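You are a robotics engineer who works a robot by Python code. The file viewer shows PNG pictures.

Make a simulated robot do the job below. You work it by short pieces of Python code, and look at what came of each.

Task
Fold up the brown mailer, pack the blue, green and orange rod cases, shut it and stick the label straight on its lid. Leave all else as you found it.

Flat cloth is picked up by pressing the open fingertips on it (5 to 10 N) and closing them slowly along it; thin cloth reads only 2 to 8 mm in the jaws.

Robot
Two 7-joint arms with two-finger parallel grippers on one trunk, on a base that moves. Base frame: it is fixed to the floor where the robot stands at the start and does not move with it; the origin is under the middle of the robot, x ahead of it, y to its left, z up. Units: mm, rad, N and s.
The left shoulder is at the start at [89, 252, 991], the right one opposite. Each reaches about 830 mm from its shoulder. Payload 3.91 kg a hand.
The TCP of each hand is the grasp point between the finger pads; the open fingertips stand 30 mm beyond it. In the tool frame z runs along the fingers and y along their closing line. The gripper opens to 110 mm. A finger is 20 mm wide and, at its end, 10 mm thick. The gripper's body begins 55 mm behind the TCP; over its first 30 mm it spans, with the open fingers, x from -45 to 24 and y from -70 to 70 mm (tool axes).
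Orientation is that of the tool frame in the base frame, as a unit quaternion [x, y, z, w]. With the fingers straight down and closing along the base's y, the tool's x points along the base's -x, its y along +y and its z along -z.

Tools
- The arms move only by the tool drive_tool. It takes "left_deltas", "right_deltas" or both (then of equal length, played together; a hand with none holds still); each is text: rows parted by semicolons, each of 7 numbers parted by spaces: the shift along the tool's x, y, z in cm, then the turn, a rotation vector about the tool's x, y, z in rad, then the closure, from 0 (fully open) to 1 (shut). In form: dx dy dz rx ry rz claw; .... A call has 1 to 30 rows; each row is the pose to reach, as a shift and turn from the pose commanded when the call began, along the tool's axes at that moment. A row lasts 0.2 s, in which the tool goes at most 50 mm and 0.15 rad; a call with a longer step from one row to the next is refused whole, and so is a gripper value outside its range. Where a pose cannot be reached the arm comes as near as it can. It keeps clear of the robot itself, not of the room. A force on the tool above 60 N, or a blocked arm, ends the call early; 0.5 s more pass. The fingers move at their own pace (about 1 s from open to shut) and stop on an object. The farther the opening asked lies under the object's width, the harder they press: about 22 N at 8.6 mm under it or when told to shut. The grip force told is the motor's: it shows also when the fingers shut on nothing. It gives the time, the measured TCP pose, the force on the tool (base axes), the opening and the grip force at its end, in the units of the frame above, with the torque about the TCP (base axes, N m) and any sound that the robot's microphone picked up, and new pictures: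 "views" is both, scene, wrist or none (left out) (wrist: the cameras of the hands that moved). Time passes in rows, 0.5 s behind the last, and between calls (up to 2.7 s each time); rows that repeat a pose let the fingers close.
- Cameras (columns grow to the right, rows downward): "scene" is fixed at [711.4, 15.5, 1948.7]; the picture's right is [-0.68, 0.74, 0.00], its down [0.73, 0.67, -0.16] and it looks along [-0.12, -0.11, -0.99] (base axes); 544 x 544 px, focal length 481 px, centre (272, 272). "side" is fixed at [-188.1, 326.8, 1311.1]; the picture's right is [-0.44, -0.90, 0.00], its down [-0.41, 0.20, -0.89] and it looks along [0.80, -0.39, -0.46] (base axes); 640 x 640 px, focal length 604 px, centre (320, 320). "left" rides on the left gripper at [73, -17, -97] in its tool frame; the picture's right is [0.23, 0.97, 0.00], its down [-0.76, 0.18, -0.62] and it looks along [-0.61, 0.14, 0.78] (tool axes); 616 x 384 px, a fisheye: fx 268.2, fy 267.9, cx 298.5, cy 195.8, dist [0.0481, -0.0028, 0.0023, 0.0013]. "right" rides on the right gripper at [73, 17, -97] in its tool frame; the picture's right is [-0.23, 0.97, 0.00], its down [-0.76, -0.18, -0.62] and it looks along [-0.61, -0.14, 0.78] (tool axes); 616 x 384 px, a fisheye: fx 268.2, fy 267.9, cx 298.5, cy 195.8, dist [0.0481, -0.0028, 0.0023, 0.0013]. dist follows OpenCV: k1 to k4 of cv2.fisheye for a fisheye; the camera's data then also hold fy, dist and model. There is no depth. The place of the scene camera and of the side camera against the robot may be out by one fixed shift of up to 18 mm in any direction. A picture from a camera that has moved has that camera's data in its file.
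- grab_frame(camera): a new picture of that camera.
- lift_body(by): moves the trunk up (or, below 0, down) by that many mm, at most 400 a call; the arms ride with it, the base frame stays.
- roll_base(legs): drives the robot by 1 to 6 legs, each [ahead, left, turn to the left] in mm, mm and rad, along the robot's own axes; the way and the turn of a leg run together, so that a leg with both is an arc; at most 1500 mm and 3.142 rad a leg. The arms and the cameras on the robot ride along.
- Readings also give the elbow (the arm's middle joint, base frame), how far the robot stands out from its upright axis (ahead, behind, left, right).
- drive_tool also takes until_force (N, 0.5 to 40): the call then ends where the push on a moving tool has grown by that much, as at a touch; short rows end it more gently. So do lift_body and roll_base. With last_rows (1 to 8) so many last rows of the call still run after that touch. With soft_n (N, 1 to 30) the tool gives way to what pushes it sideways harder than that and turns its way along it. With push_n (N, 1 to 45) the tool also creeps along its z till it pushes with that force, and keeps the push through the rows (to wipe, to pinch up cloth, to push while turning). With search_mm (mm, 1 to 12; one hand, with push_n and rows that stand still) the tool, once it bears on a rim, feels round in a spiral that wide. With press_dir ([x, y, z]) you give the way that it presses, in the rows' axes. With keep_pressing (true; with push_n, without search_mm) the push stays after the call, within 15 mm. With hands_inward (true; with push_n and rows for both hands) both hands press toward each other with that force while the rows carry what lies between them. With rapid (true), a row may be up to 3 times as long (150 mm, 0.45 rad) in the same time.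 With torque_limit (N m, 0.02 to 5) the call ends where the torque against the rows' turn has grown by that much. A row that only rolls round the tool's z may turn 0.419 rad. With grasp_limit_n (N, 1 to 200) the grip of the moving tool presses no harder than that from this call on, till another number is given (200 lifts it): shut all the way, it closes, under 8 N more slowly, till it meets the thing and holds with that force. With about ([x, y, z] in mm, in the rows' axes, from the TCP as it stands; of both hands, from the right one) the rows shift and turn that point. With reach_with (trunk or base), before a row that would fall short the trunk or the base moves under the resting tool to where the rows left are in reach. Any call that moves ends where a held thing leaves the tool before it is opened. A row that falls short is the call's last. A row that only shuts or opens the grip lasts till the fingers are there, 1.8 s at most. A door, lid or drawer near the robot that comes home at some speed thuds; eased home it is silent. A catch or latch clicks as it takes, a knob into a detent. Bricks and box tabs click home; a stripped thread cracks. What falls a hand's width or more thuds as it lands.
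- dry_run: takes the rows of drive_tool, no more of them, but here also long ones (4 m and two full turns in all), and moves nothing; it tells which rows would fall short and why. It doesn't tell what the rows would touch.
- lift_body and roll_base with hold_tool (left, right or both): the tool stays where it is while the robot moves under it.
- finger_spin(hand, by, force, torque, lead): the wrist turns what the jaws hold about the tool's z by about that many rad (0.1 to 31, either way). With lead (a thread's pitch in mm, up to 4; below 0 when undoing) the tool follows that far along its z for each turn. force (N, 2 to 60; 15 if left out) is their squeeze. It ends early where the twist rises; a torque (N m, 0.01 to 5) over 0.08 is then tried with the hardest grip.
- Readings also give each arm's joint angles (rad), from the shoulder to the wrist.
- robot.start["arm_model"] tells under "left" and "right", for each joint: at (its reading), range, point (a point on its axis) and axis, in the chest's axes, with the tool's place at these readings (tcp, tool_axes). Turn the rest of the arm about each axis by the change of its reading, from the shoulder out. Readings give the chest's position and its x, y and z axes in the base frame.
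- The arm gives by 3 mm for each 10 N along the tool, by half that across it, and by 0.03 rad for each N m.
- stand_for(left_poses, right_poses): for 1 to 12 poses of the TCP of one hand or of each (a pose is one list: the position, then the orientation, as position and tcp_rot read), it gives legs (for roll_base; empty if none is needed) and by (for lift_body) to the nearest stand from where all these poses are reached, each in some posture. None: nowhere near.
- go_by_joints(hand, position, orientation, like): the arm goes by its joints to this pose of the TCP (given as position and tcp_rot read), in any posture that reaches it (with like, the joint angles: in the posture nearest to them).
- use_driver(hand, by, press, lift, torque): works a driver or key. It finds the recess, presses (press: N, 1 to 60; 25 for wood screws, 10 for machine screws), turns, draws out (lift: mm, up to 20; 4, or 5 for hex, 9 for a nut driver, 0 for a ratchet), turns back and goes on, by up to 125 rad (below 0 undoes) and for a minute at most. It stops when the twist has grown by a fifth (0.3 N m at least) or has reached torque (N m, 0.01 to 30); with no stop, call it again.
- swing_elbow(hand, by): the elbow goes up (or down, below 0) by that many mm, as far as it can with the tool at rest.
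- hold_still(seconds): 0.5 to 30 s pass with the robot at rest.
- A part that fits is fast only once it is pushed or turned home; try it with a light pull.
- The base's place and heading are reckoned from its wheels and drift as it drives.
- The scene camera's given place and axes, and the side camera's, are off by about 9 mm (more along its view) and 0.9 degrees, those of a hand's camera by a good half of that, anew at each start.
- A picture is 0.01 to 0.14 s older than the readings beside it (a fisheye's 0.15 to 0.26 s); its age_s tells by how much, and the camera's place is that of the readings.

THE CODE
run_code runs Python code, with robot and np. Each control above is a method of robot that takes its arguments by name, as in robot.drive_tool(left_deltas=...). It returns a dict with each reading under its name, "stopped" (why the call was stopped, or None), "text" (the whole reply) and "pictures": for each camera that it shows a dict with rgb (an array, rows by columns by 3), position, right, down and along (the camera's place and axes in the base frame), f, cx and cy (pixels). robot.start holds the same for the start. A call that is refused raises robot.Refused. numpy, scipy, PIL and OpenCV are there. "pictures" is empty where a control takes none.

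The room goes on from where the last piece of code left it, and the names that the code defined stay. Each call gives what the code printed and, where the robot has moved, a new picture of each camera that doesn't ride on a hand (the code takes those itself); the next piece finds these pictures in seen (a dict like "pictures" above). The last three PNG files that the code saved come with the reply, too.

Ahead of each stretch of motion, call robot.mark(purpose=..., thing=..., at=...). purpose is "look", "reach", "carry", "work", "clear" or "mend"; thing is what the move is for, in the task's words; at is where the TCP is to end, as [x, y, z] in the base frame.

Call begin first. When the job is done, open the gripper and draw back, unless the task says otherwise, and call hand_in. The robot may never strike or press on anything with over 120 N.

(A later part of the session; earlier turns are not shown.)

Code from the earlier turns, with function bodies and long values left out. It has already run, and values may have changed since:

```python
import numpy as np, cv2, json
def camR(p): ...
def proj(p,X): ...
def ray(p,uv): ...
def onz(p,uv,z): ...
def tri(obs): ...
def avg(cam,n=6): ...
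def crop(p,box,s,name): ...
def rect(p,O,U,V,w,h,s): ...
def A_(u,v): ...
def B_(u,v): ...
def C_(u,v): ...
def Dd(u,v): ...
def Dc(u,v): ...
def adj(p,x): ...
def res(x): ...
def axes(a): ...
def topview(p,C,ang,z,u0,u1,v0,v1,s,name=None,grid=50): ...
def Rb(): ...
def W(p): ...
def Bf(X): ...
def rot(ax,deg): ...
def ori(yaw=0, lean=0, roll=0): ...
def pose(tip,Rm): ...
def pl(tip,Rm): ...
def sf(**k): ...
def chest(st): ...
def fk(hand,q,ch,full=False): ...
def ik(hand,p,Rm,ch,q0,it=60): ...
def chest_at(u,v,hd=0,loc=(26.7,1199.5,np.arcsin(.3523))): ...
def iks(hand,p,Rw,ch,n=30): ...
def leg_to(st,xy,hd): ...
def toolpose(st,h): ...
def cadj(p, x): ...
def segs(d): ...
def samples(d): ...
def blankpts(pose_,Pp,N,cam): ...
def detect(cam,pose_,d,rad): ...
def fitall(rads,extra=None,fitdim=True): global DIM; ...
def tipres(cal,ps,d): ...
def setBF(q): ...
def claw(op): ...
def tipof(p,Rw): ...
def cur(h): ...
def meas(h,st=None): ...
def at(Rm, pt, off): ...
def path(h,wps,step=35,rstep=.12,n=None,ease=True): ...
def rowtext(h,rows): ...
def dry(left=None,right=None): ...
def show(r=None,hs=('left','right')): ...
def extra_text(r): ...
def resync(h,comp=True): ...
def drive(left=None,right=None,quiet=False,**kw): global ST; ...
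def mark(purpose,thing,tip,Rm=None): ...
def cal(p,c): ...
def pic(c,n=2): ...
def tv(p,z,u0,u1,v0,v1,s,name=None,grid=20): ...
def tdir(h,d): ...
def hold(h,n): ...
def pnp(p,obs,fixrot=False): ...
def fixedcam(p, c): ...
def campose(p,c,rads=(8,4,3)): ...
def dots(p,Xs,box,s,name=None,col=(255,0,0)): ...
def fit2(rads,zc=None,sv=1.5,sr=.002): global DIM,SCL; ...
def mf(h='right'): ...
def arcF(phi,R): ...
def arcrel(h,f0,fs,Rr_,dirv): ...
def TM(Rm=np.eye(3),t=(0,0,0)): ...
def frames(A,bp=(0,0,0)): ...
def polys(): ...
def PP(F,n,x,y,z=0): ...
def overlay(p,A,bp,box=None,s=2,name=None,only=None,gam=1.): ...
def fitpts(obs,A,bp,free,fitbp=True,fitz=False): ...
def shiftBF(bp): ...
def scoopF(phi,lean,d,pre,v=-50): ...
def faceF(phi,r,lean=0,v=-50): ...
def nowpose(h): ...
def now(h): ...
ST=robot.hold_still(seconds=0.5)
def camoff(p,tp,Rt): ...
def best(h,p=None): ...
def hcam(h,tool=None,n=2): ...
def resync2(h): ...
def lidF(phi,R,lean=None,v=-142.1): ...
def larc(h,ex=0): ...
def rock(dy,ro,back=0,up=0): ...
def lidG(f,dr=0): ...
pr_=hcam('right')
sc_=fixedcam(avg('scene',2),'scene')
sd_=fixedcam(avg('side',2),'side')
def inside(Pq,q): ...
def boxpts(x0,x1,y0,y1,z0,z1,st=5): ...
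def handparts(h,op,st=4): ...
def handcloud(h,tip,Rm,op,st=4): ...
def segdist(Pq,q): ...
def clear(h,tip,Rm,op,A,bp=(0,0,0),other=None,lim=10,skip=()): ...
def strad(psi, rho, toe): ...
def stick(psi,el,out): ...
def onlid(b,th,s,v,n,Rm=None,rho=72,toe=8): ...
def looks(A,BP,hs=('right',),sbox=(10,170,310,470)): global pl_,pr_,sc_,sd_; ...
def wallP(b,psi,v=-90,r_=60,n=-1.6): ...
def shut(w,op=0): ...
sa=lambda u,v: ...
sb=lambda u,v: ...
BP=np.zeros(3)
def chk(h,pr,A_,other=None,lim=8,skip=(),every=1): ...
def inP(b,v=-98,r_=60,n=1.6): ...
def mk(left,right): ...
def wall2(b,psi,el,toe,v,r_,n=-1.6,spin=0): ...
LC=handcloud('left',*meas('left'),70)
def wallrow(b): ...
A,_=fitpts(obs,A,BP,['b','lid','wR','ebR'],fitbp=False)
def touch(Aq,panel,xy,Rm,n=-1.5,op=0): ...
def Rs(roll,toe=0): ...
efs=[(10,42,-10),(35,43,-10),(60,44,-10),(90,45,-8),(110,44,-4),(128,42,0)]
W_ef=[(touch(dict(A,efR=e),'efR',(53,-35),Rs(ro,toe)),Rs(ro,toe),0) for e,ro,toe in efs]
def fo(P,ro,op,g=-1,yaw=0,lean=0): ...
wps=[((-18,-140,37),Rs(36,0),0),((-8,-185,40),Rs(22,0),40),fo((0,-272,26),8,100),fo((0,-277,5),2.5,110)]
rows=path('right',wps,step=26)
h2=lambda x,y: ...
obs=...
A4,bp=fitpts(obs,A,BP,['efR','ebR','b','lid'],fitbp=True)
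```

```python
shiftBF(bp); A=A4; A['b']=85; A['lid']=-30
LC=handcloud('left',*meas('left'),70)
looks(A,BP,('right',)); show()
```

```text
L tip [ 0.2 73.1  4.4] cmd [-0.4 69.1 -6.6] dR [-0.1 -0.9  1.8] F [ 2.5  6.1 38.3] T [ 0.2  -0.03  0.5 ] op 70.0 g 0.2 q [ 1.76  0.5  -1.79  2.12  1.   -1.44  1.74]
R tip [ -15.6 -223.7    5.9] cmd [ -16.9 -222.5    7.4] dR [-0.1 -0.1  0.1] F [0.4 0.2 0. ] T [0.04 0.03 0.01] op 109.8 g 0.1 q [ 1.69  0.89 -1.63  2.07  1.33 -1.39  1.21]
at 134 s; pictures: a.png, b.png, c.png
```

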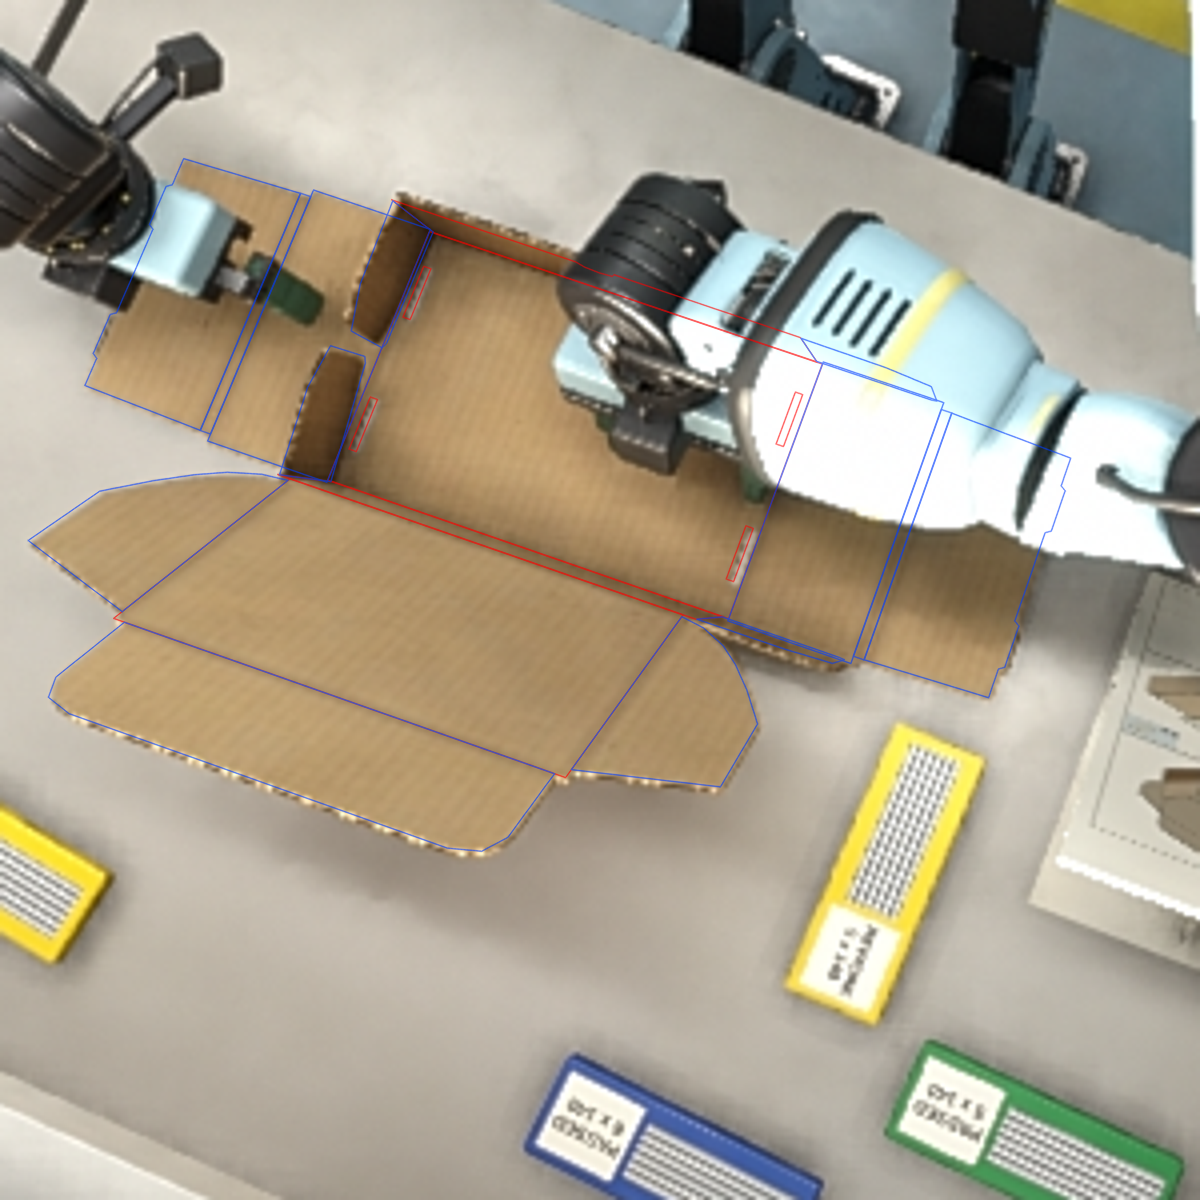

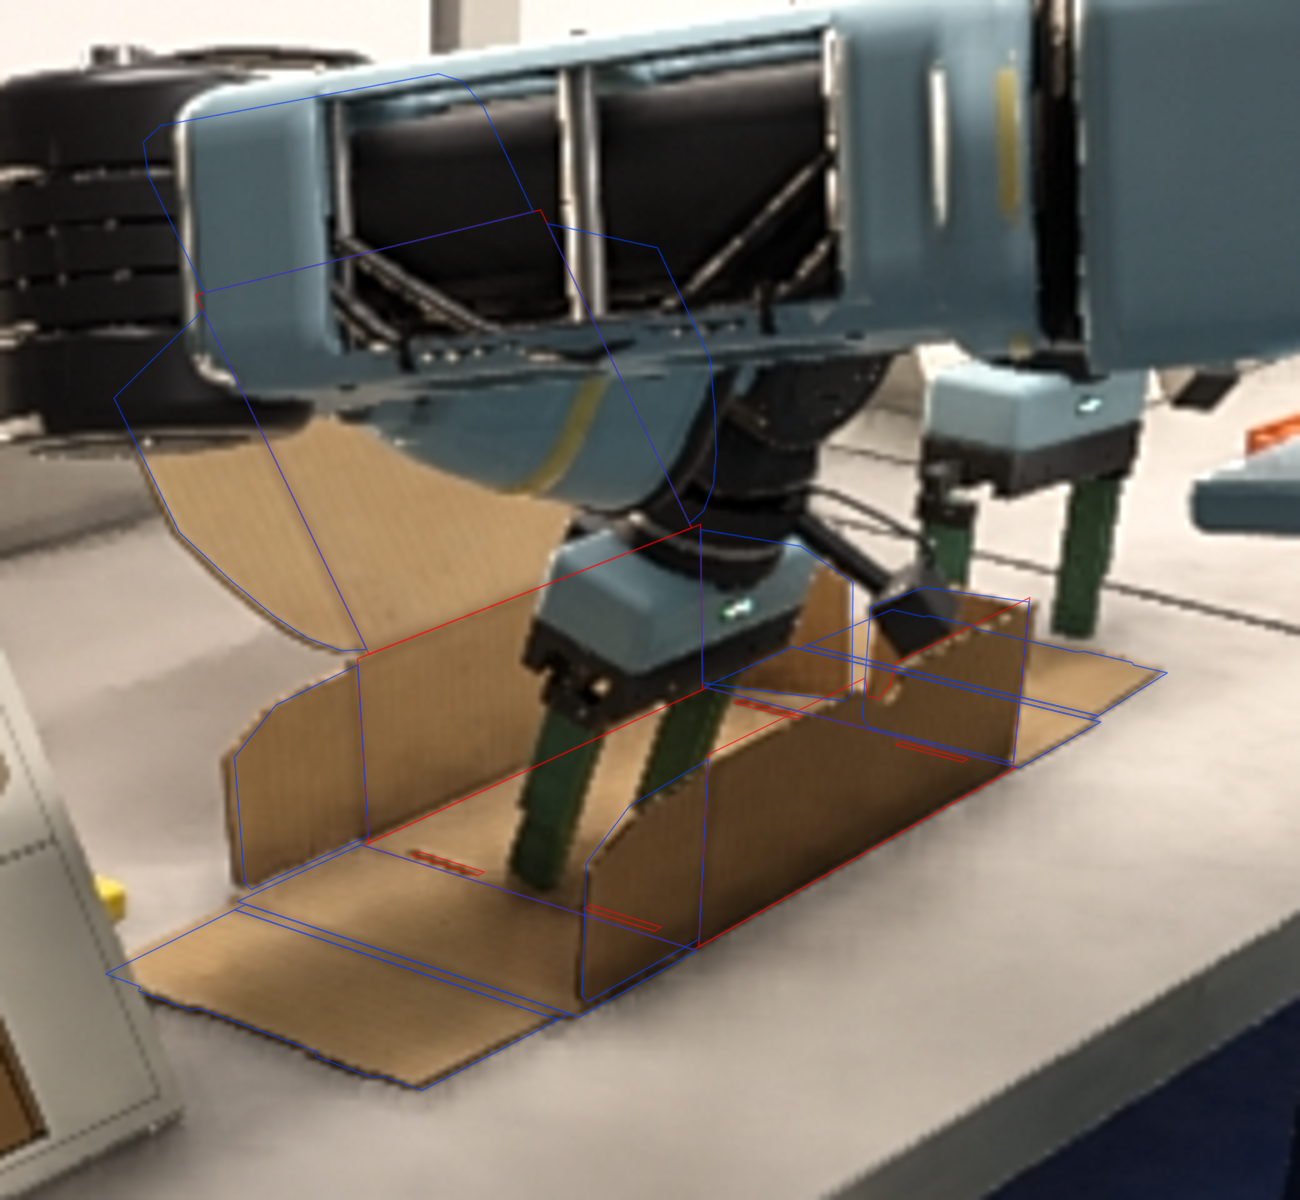

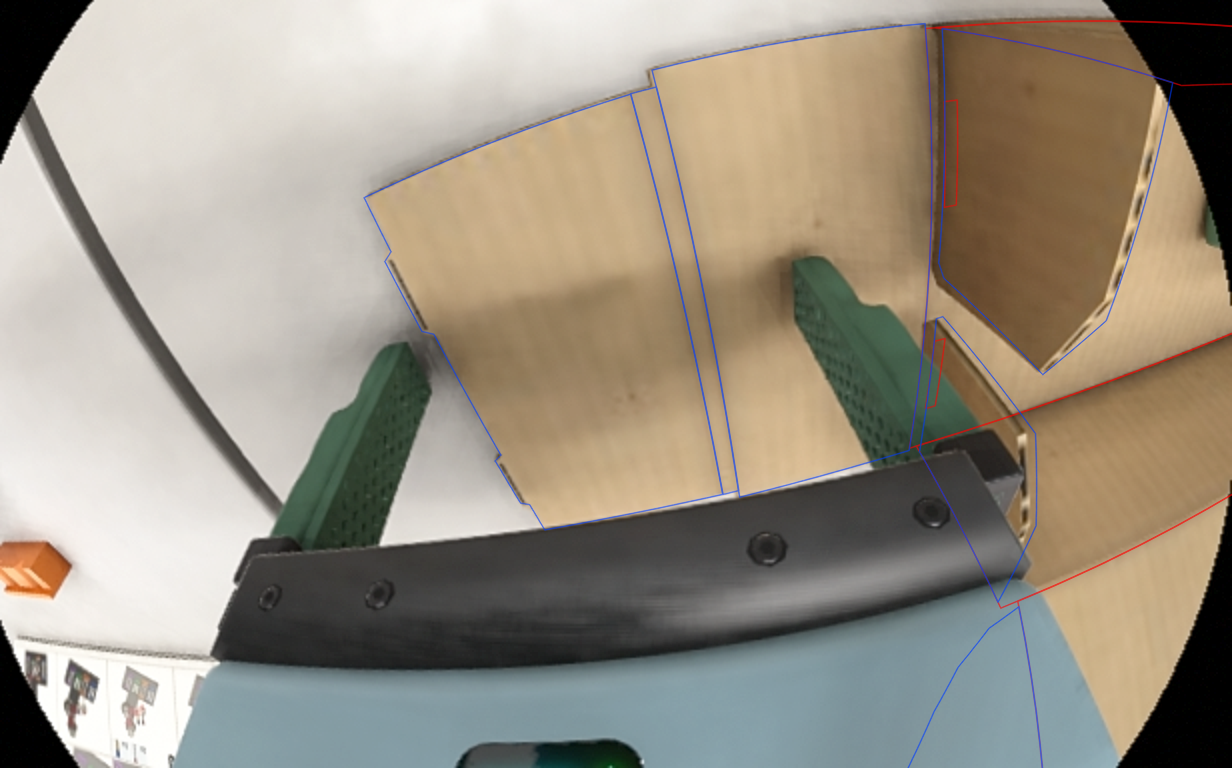

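```python
A.update(f=88.5,b=83.5,lid=-28)
wps=[fo((0,-274.5,2),2.5,110),fo((0,-273.5,-1.6),2.5,110)]
rows=path('right',wps,step=8)
mark('reach','mailer right side flap',*wps[-1][:2])
drive(right=rows+[rows[-1]]*2); mf('right')
def padtip(h,g,st=None,op=None):
    t,Rm=meas(h,st); op=op or (st or ST)[h+'_opening']; return t+Rm@np.array([0,g*op/2,0])
print(padtip('right',-1))
pr_=hcam('right'); overlay(pr_,A,BP,(120,110,300,260),7,'a.png');
```

```text
>> right joints allow a turn about the tool's z of: [1.92, -4.189]
L tip [ 0.1 73.2  4.4] cmd [-0.4 69.1 -6.6] dR [-0.  -0.6  1.7] F [ 3.6  4.6 37.3] T [ 0.14 -0.04  0.47] op 70.0 g 0.1 q [ 1.76  0.5  -1.79  2.12  1.   -1.44  1.74]
R tip [ 2.000e-01 -2.189e+02  2.000e+00] cmd [  -0.  -218.6    0.8] dR [-0.5  0.   0.1] F [-0.7 -1.1  3.8] T [-0.22  0.04 -0.08] op 109.8 g 0.1 q [ 1.7   0.84 -1.65  2.    1.35 -1.38  1.13]
mean F [-0.35 -1.37  2.96]
[ 3.22679810e-01 -2.73730981e+02  1.01135034e-01]
at 136 s; pictures: scene, side, a.png
```

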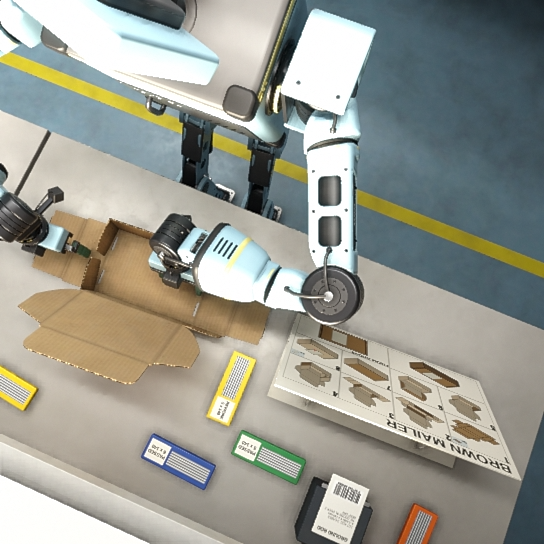

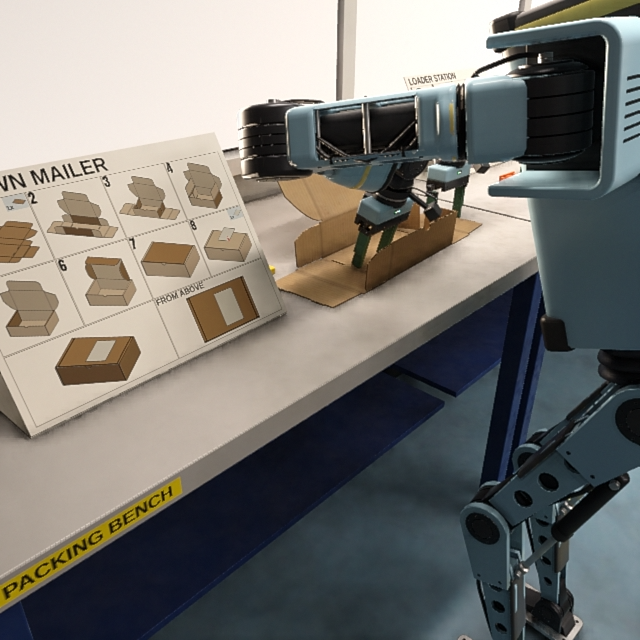

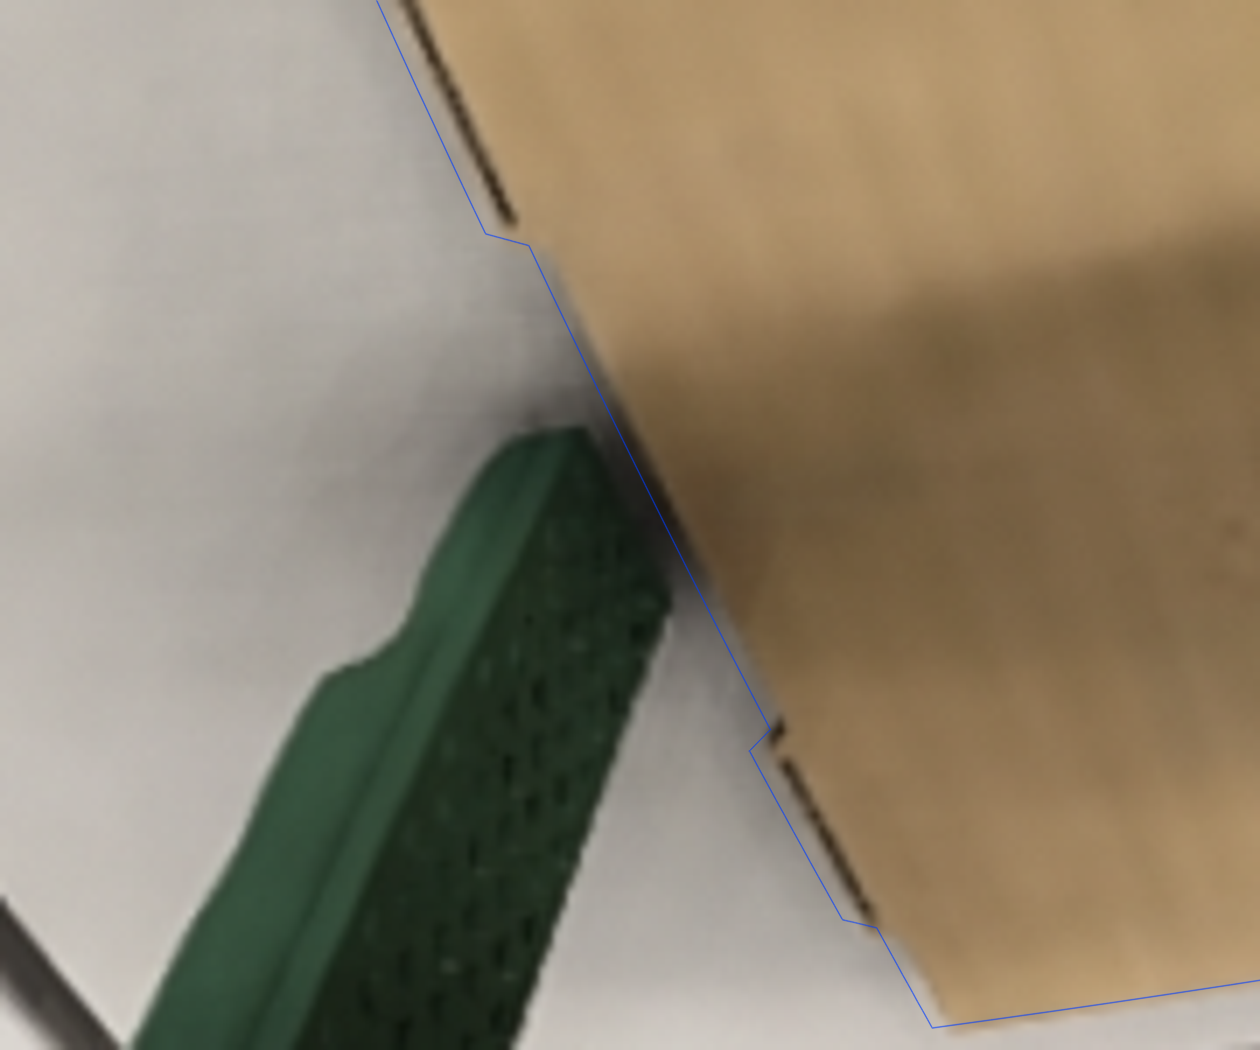

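```python
wps=[fo((0,-264.5,-1.9),2.5,110)]
rows=path('right',wps,n=2,ease=False)
mark('work','mailer right side flap',*wps[-1][:2])
drive(right=rows+[rows[-1]]*2); mf('right')
print(padtip('right',-1).round(1))
pr_=hcam('right'); overlay(pr_,A,BP,(120,110,300,260),7,'a.png');
```

```text
>> right joints allow a turn about the tool's z of: [1.92, -4.189]
L tip [ 0.1 73.2  4.4] cmd [-0.4 69.1 -6.6] dR [-0.  -0.6  1.7] F [ 2.   6.7 38. ] T [ 0.12 -0.07  0.45] op 70.0 g 0.1 q [ 1.76  0.5  -1.79  2.12  1.   -1.44  1.74]
R tip [   0.9 -214.4   -0.6] cmd [   0.  -209.6    0.5] dR [-1.  -0.1  0.1] F [-0.5 -7.2  3.7] T [-0.49 -0.04 -0.03] op 109.8 g 0.3 q [ 1.7   0.82 -1.65  2.    1.34 -1.39  1.15]
mean F [ 0.35 -7.69  3.74]
[   1.1 -269.2   -2. ]
at 136 s; pictures: scene, side, a.png
```

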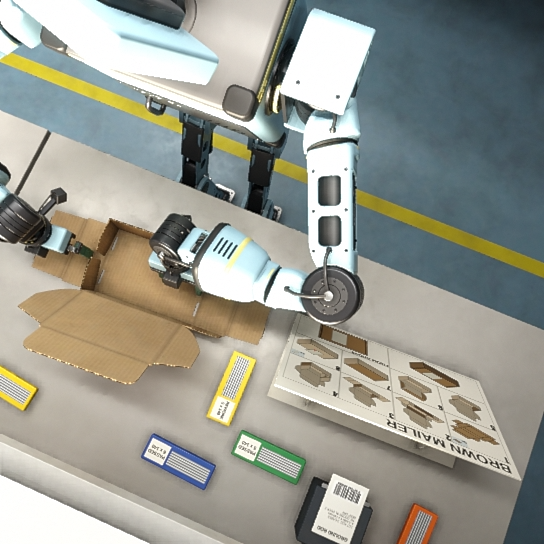

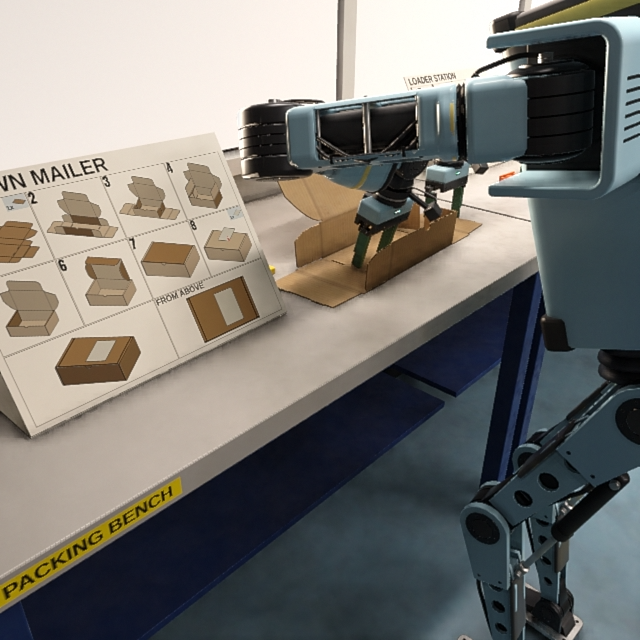

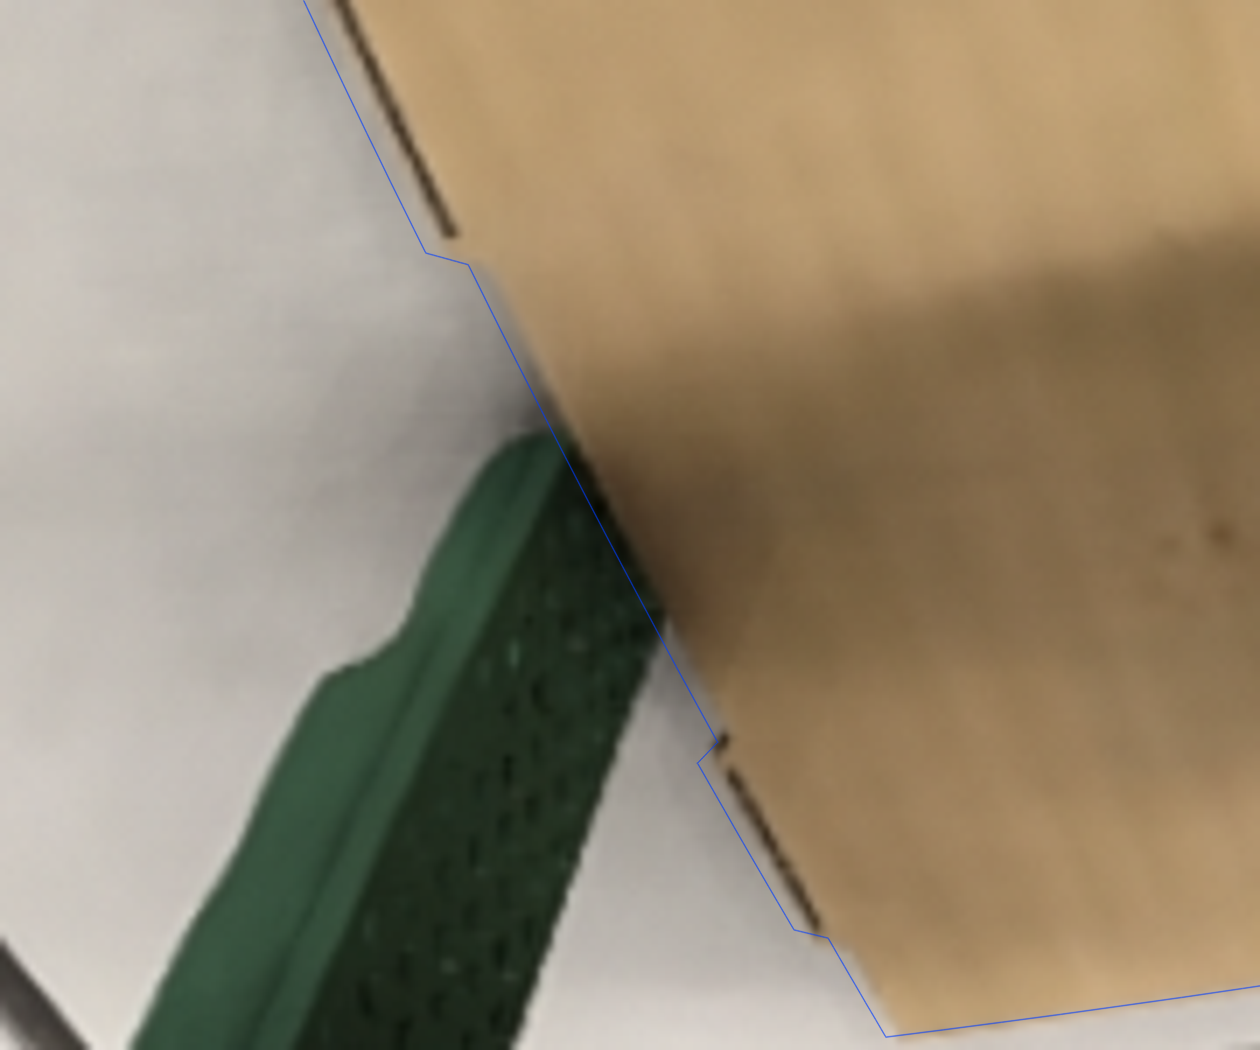

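```python
def fp(P,yaw,lean,ro,op,g=-1,xo=-9,zo=0):
    Rm=rot('z',-g*yaw)@ori(0,lean,-g*ro); return (at(Rm,P,(xo,g*op/2,zo)),Rm,op)
seq=[((9,-264.5,-1.7),3.5,0),((9,-264.4,3),4,4),((9,-264.1,8.5),4,11),((9,-263.6,13.5),4,18),((9,-263.1,17),3,24),((9,-263,18),-1,25),((9,-263,18),-4,25)]
rows=[shut(fp(P,y,l,2.5,110),110) for P,y,l in seq]
dry(right=rows)
mark('work','mailer right side flap',*rows[-1][:2])
drive(right=rows+[rows[-1]]*2); mf('right')
```

```text
every row is in reach
  >> right joints allow a turn about the tool's z of: [2.967, -5.061]
L tip [-0.  73.2  4.4] cmd [-0.4 69.1 -6.6] dR [-0.  -0.6  1.7] F [ 2.3  7.2 37.9] T [ 0.11 -0.02  0.42] op 70.0 g 0.0 q [ 1.76  0.5  -1.78  2.13  1.01 -1.44  1.74]
R tip [   5.9 -211.8   15.3] cmd [   4.7 -207.5   16.6] dR [-1.  0.  0.] F [ 0.7 -9.6  2.1] T [-0.3  -0.01  0.06] op 109.8 g 0.6 q [ 1.64  0.91 -1.68  2.3   0.77 -1.38  1.53]
mean F [ 1.   -9.72  1.58]
at 138 s; pictures: scene, side
```

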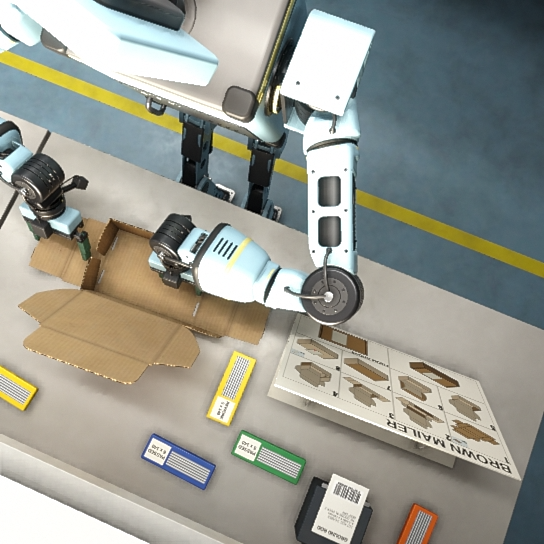

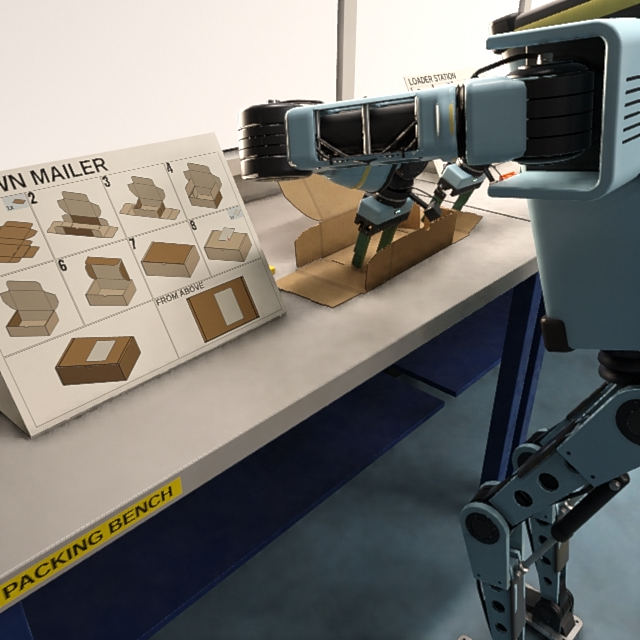

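```python
Aq=dict(A,sR=3.2,rR=7); looks(Aq,BP,('right',)); overlay(pr_,Aq,BP,(120,110,300,260),7,'a.png');
```

```text
at 138 s; pictures: b.png, c.png, a.png
```

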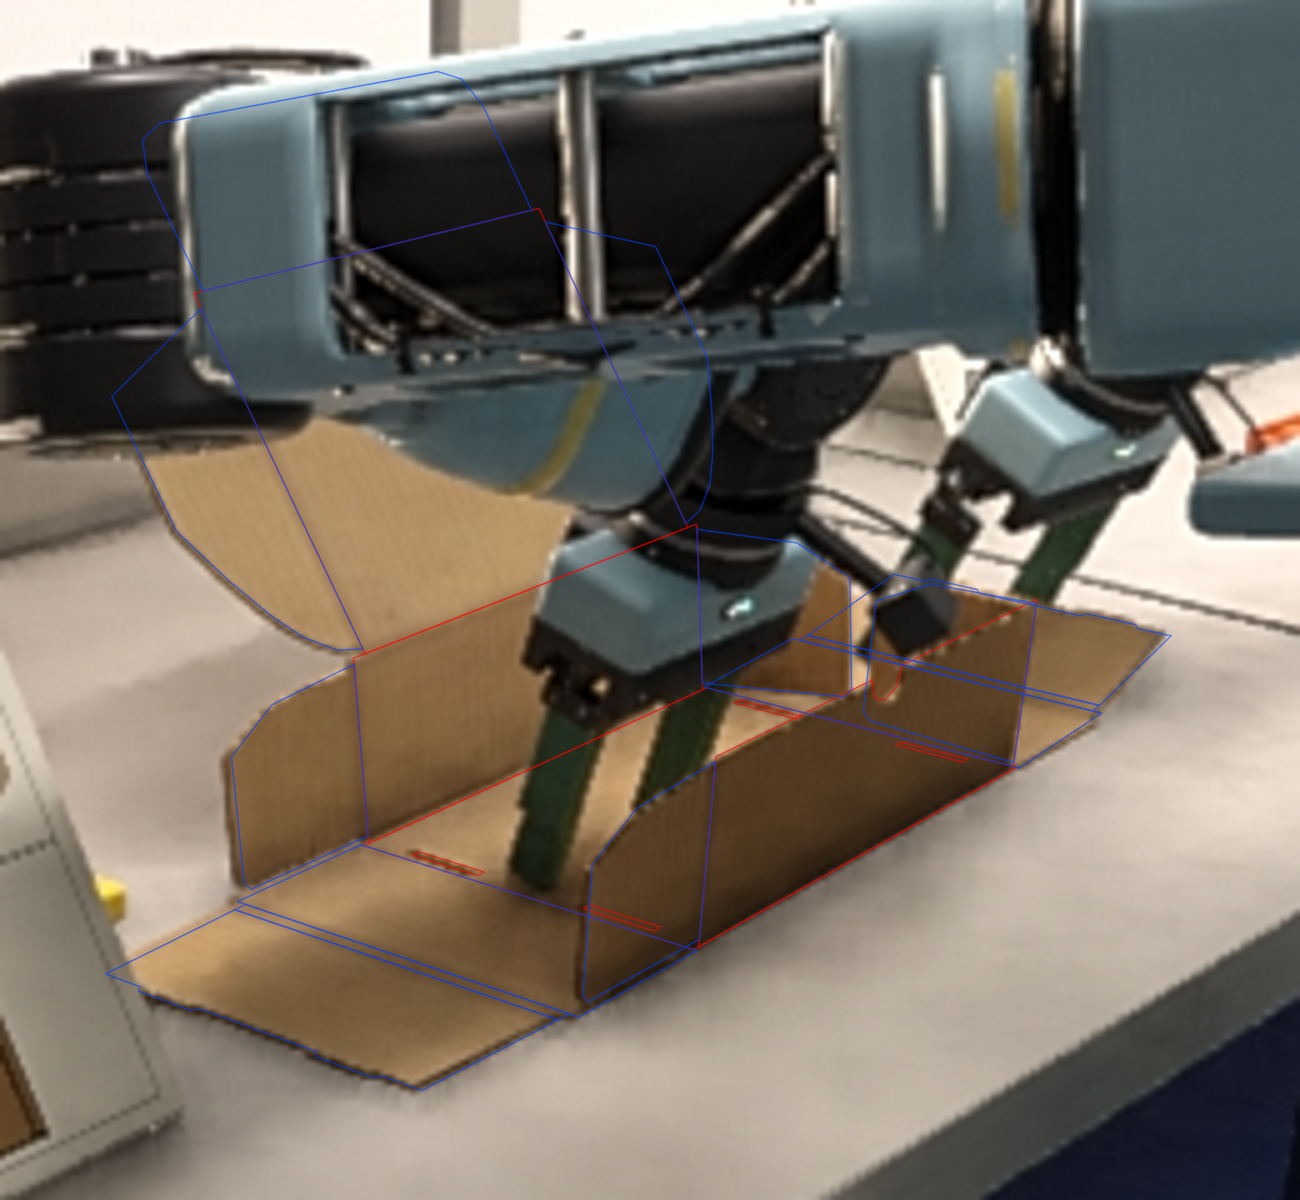

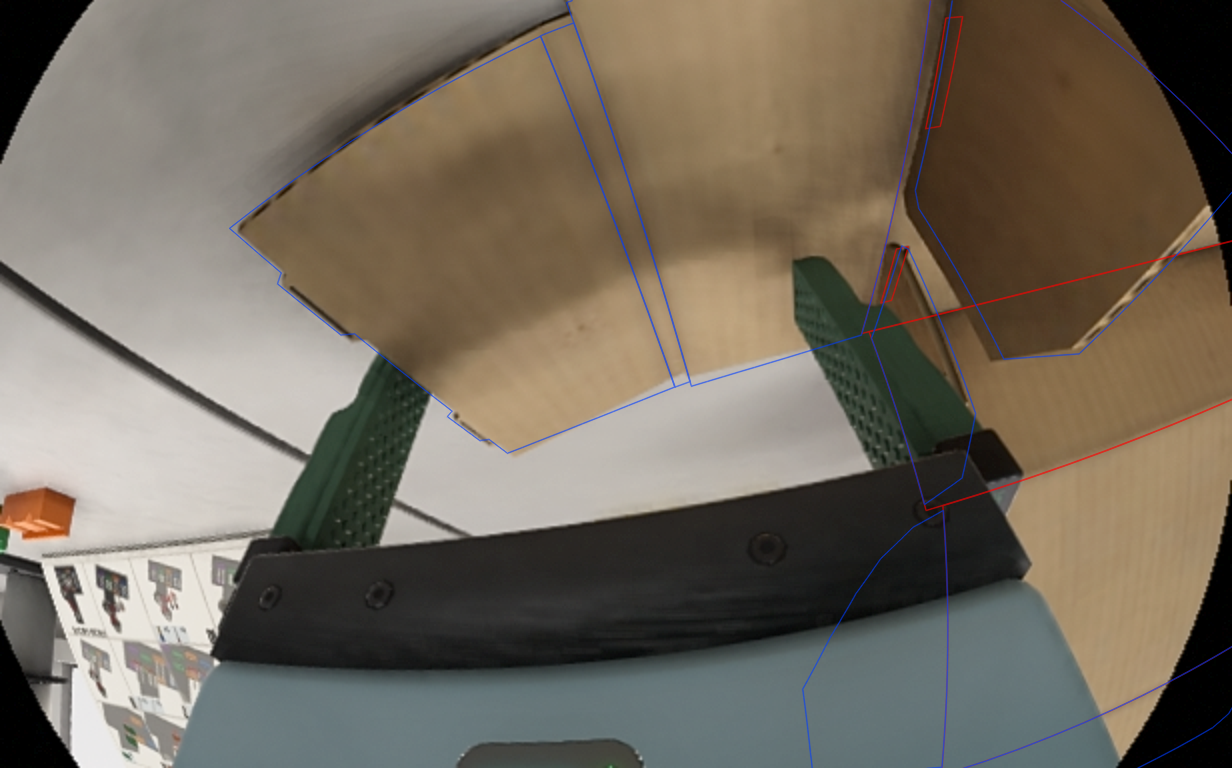

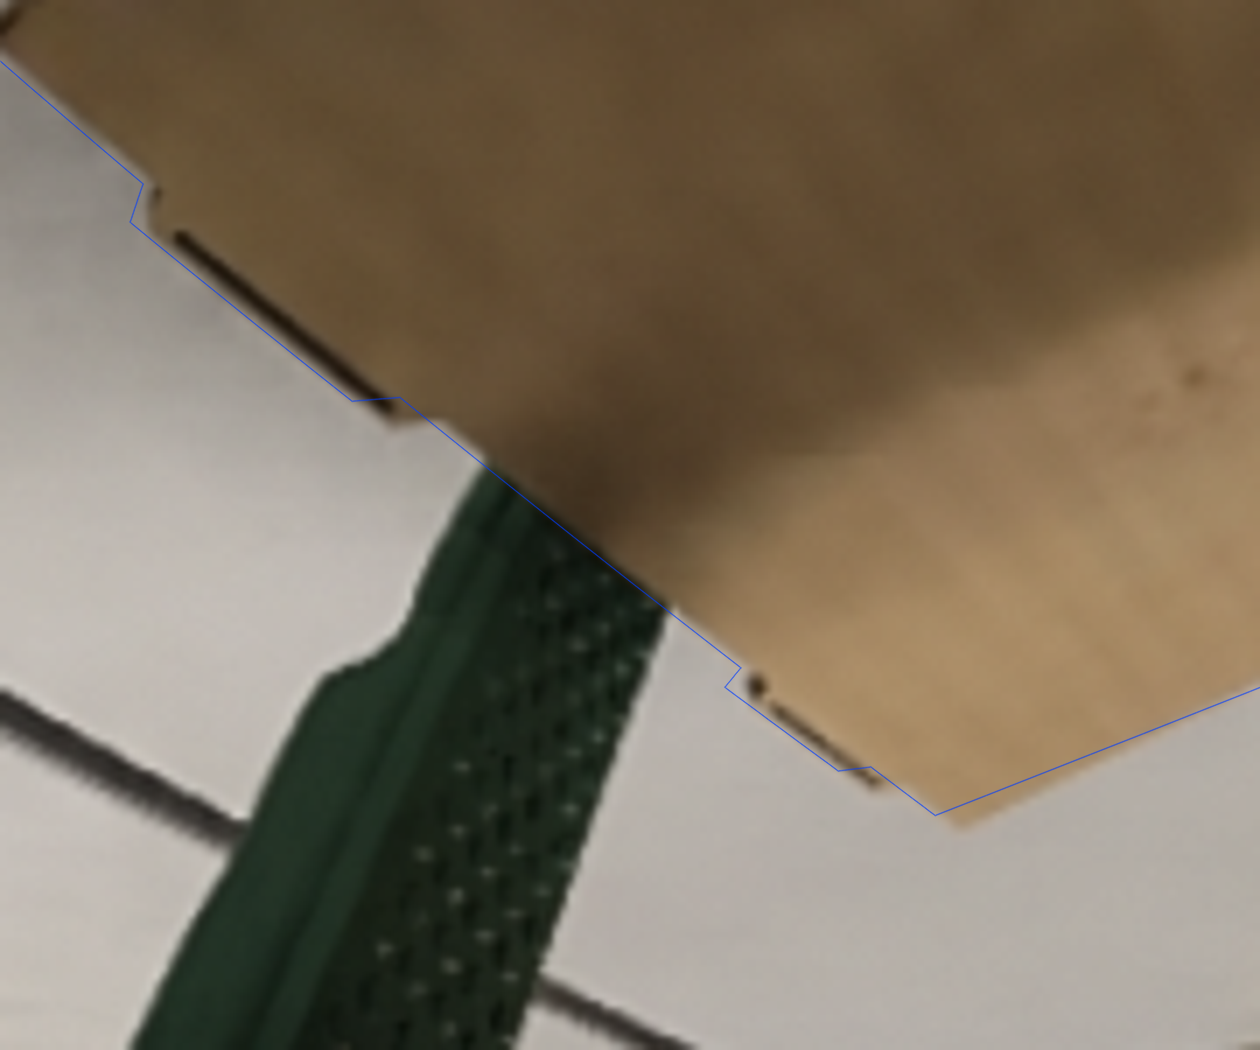

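```python
def fq(P,yaw,lean,ro,op,off,g=-1):
    Rm=rot('z',-g*yaw)@ori(0,lean,-g*ro); return (at(Rm,P,(off[0],g*op/2,off[1])),Rm,op)
t,Rm=cur('right'); print('contact cmd',(t+Rm@[10,-55,-10]).round(1))
def onflap(s,r,x,side='R'): return PP(frames(dict(A,**{'s'+side:s,'r'+side:r}),BP),'r'+side,x,0,-1.5)
scoop=[fq((-12,-261.5,20),-3,23,14,110,(10,-10)),fq((-10,-260,22),-2,17,30,110,(10,-10)),fq((-10,-256,24),0,9,46,110,(10,-10)),
       fo((0,-232,23),58,110),fo((0,-217,32),62,104)]
rise=[fo(onflap(s,6,22),ro,op) for s,ro,op in((32,66,96),(50,72,88),(70,79,80),(88,84,74))]+[fo(onflap(90,26,22),85,74)]
for w,(s,r) in zip(scoop+rise,[(1,13),(1,15),(4,14),(12,8),(20,6),(32,6),(50,6),(70,6),(88,6),(90,26)]):
    t,Rm,op=w; q,e1,e2=ik('right',*pose(t,Rm),chest(ST),ST['right_joint angles'])
    print((t+Rm@[0,-op/2,0]).round(1),clear('right',t,Rm,op,dict(A,sR=s,rR=r),BP,LC,10),q.round(2),round(e1,1))
rows=path('right',scoop+rise,step=20,rstep=.13); print(len(rows)); dry(right=rows)
```

```text
contact cmd [ -12.4 -261.5   19. ]
[   1.2 -260.9   14.9] {'fin-/bench': 9.6, 'fin-/rR': 0.0} [ 1.49  1.05 -1.48  2.32  0.88 -1.18  1.4 ] 0.0
[   2.6 -257.1   16.3] {'fin-/bench': 9.7, 'fin-/rR': 0.0} [ 1.48  1.19 -1.43  2.23  1.26 -0.86  1.11] 0.0
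[   1.4 -250.    18.2] {'fin-/rR': 0.0} [ 1.4   1.23 -1.35  2.05  1.89 -0.78  0.54] 0.0
[   0. -232.   23.] {'fin-/rR': 0.0} [ 1.22  1.15 -1.14  1.87  2.22 -0.97  0.25] 0.0
[   0. -217.   32.] {'fin-/rR': 2.9} [ 1.16  1.13 -1.07  1.87  2.26 -0.96  0.22] 0.0
[   0.  -205.2   54.7] {'fin-/rR': 0.1} [ 1.11  1.12 -0.99  1.88  2.31 -0.98  0.21] 0.0
[   0.  -184.2   78.3] {'fin-/rR': 0.1} [ 1.02  1.07 -0.87  1.89  2.36 -0.98  0.21] 0.0
[   0.  -153.7   95.5] {'fin-/rR': 0.1} [ 0.9   0.97 -0.72  1.89  2.35 -0.99  0.22] 0.0
[   0.  -122.6  101.2] {'fin-/rR': 0.1} [ 0.82  0.86 -0.65  1.89  2.31 -0.98  0.24] 0.0
[  -0.  -110.5   99.5] {'fin-/rR': 0.0} [ 0.81  0.82 -0.64  1.89  2.29 -0.97  0.24] 0.0
19
every row is in reach
at 138 s; pictures: scene, side
```

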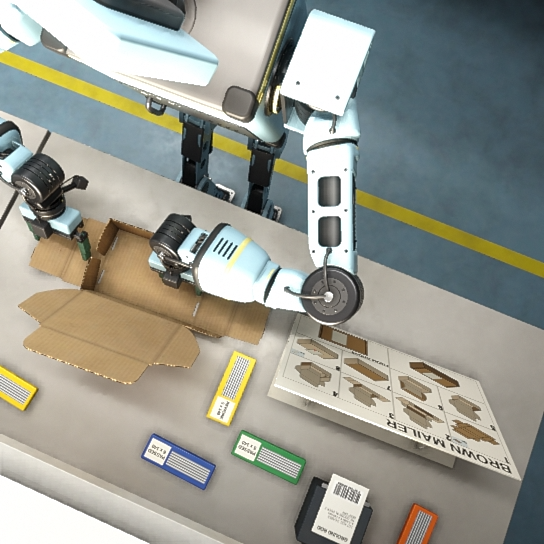

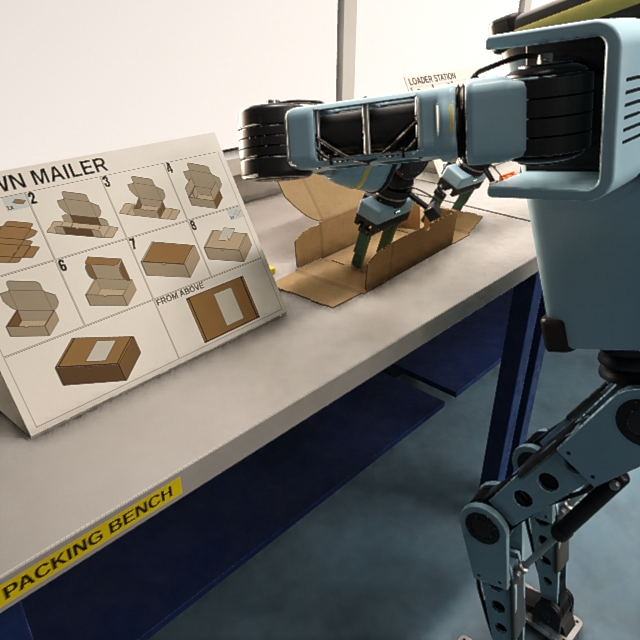

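```python
rows=path('right',scoop+rise[:-1],step=20,rstep=.13)
mark('work','mailer right side wall',*rows[-1][:2])
drive(right=rows+[rows[-1]]*2); mf('right')
Aq=dict(A,sR=88,rR=6,efR=90,ebR=89); looks(Aq,BP,('right',))
```

```text
>> right joints allow a turn about the tool's z of: [3.142, -3.491]
L tip [-0.  73.1  4.4] cmd [-0.4 69.1 -6.6] dR [-0.  -0.7  1.5] F [ 2.5  5.  37.6] T [ 0.16 -0.08  0.44] op 70.0 g 0.1 q [ 1.76  0.5  -1.78  2.13  1.   -1.44  1.74]
R tip [   1.4 -118.9  136.1] cmd [  -0.  -118.7  138. ] dR [-0.2  0.5 -0. ] F [-1.1 -0.8 -0.2] T [-0.03  0.04  0.  ] op 73.8 g 0.2 q [ 1.16  1.02 -1.13  1.88  2.66 -0.82 -0.03]
mean F [ 0.37 -1.03  0.13]
at 143 s; pictures: scene, side, a.png, b.png, c.png
```

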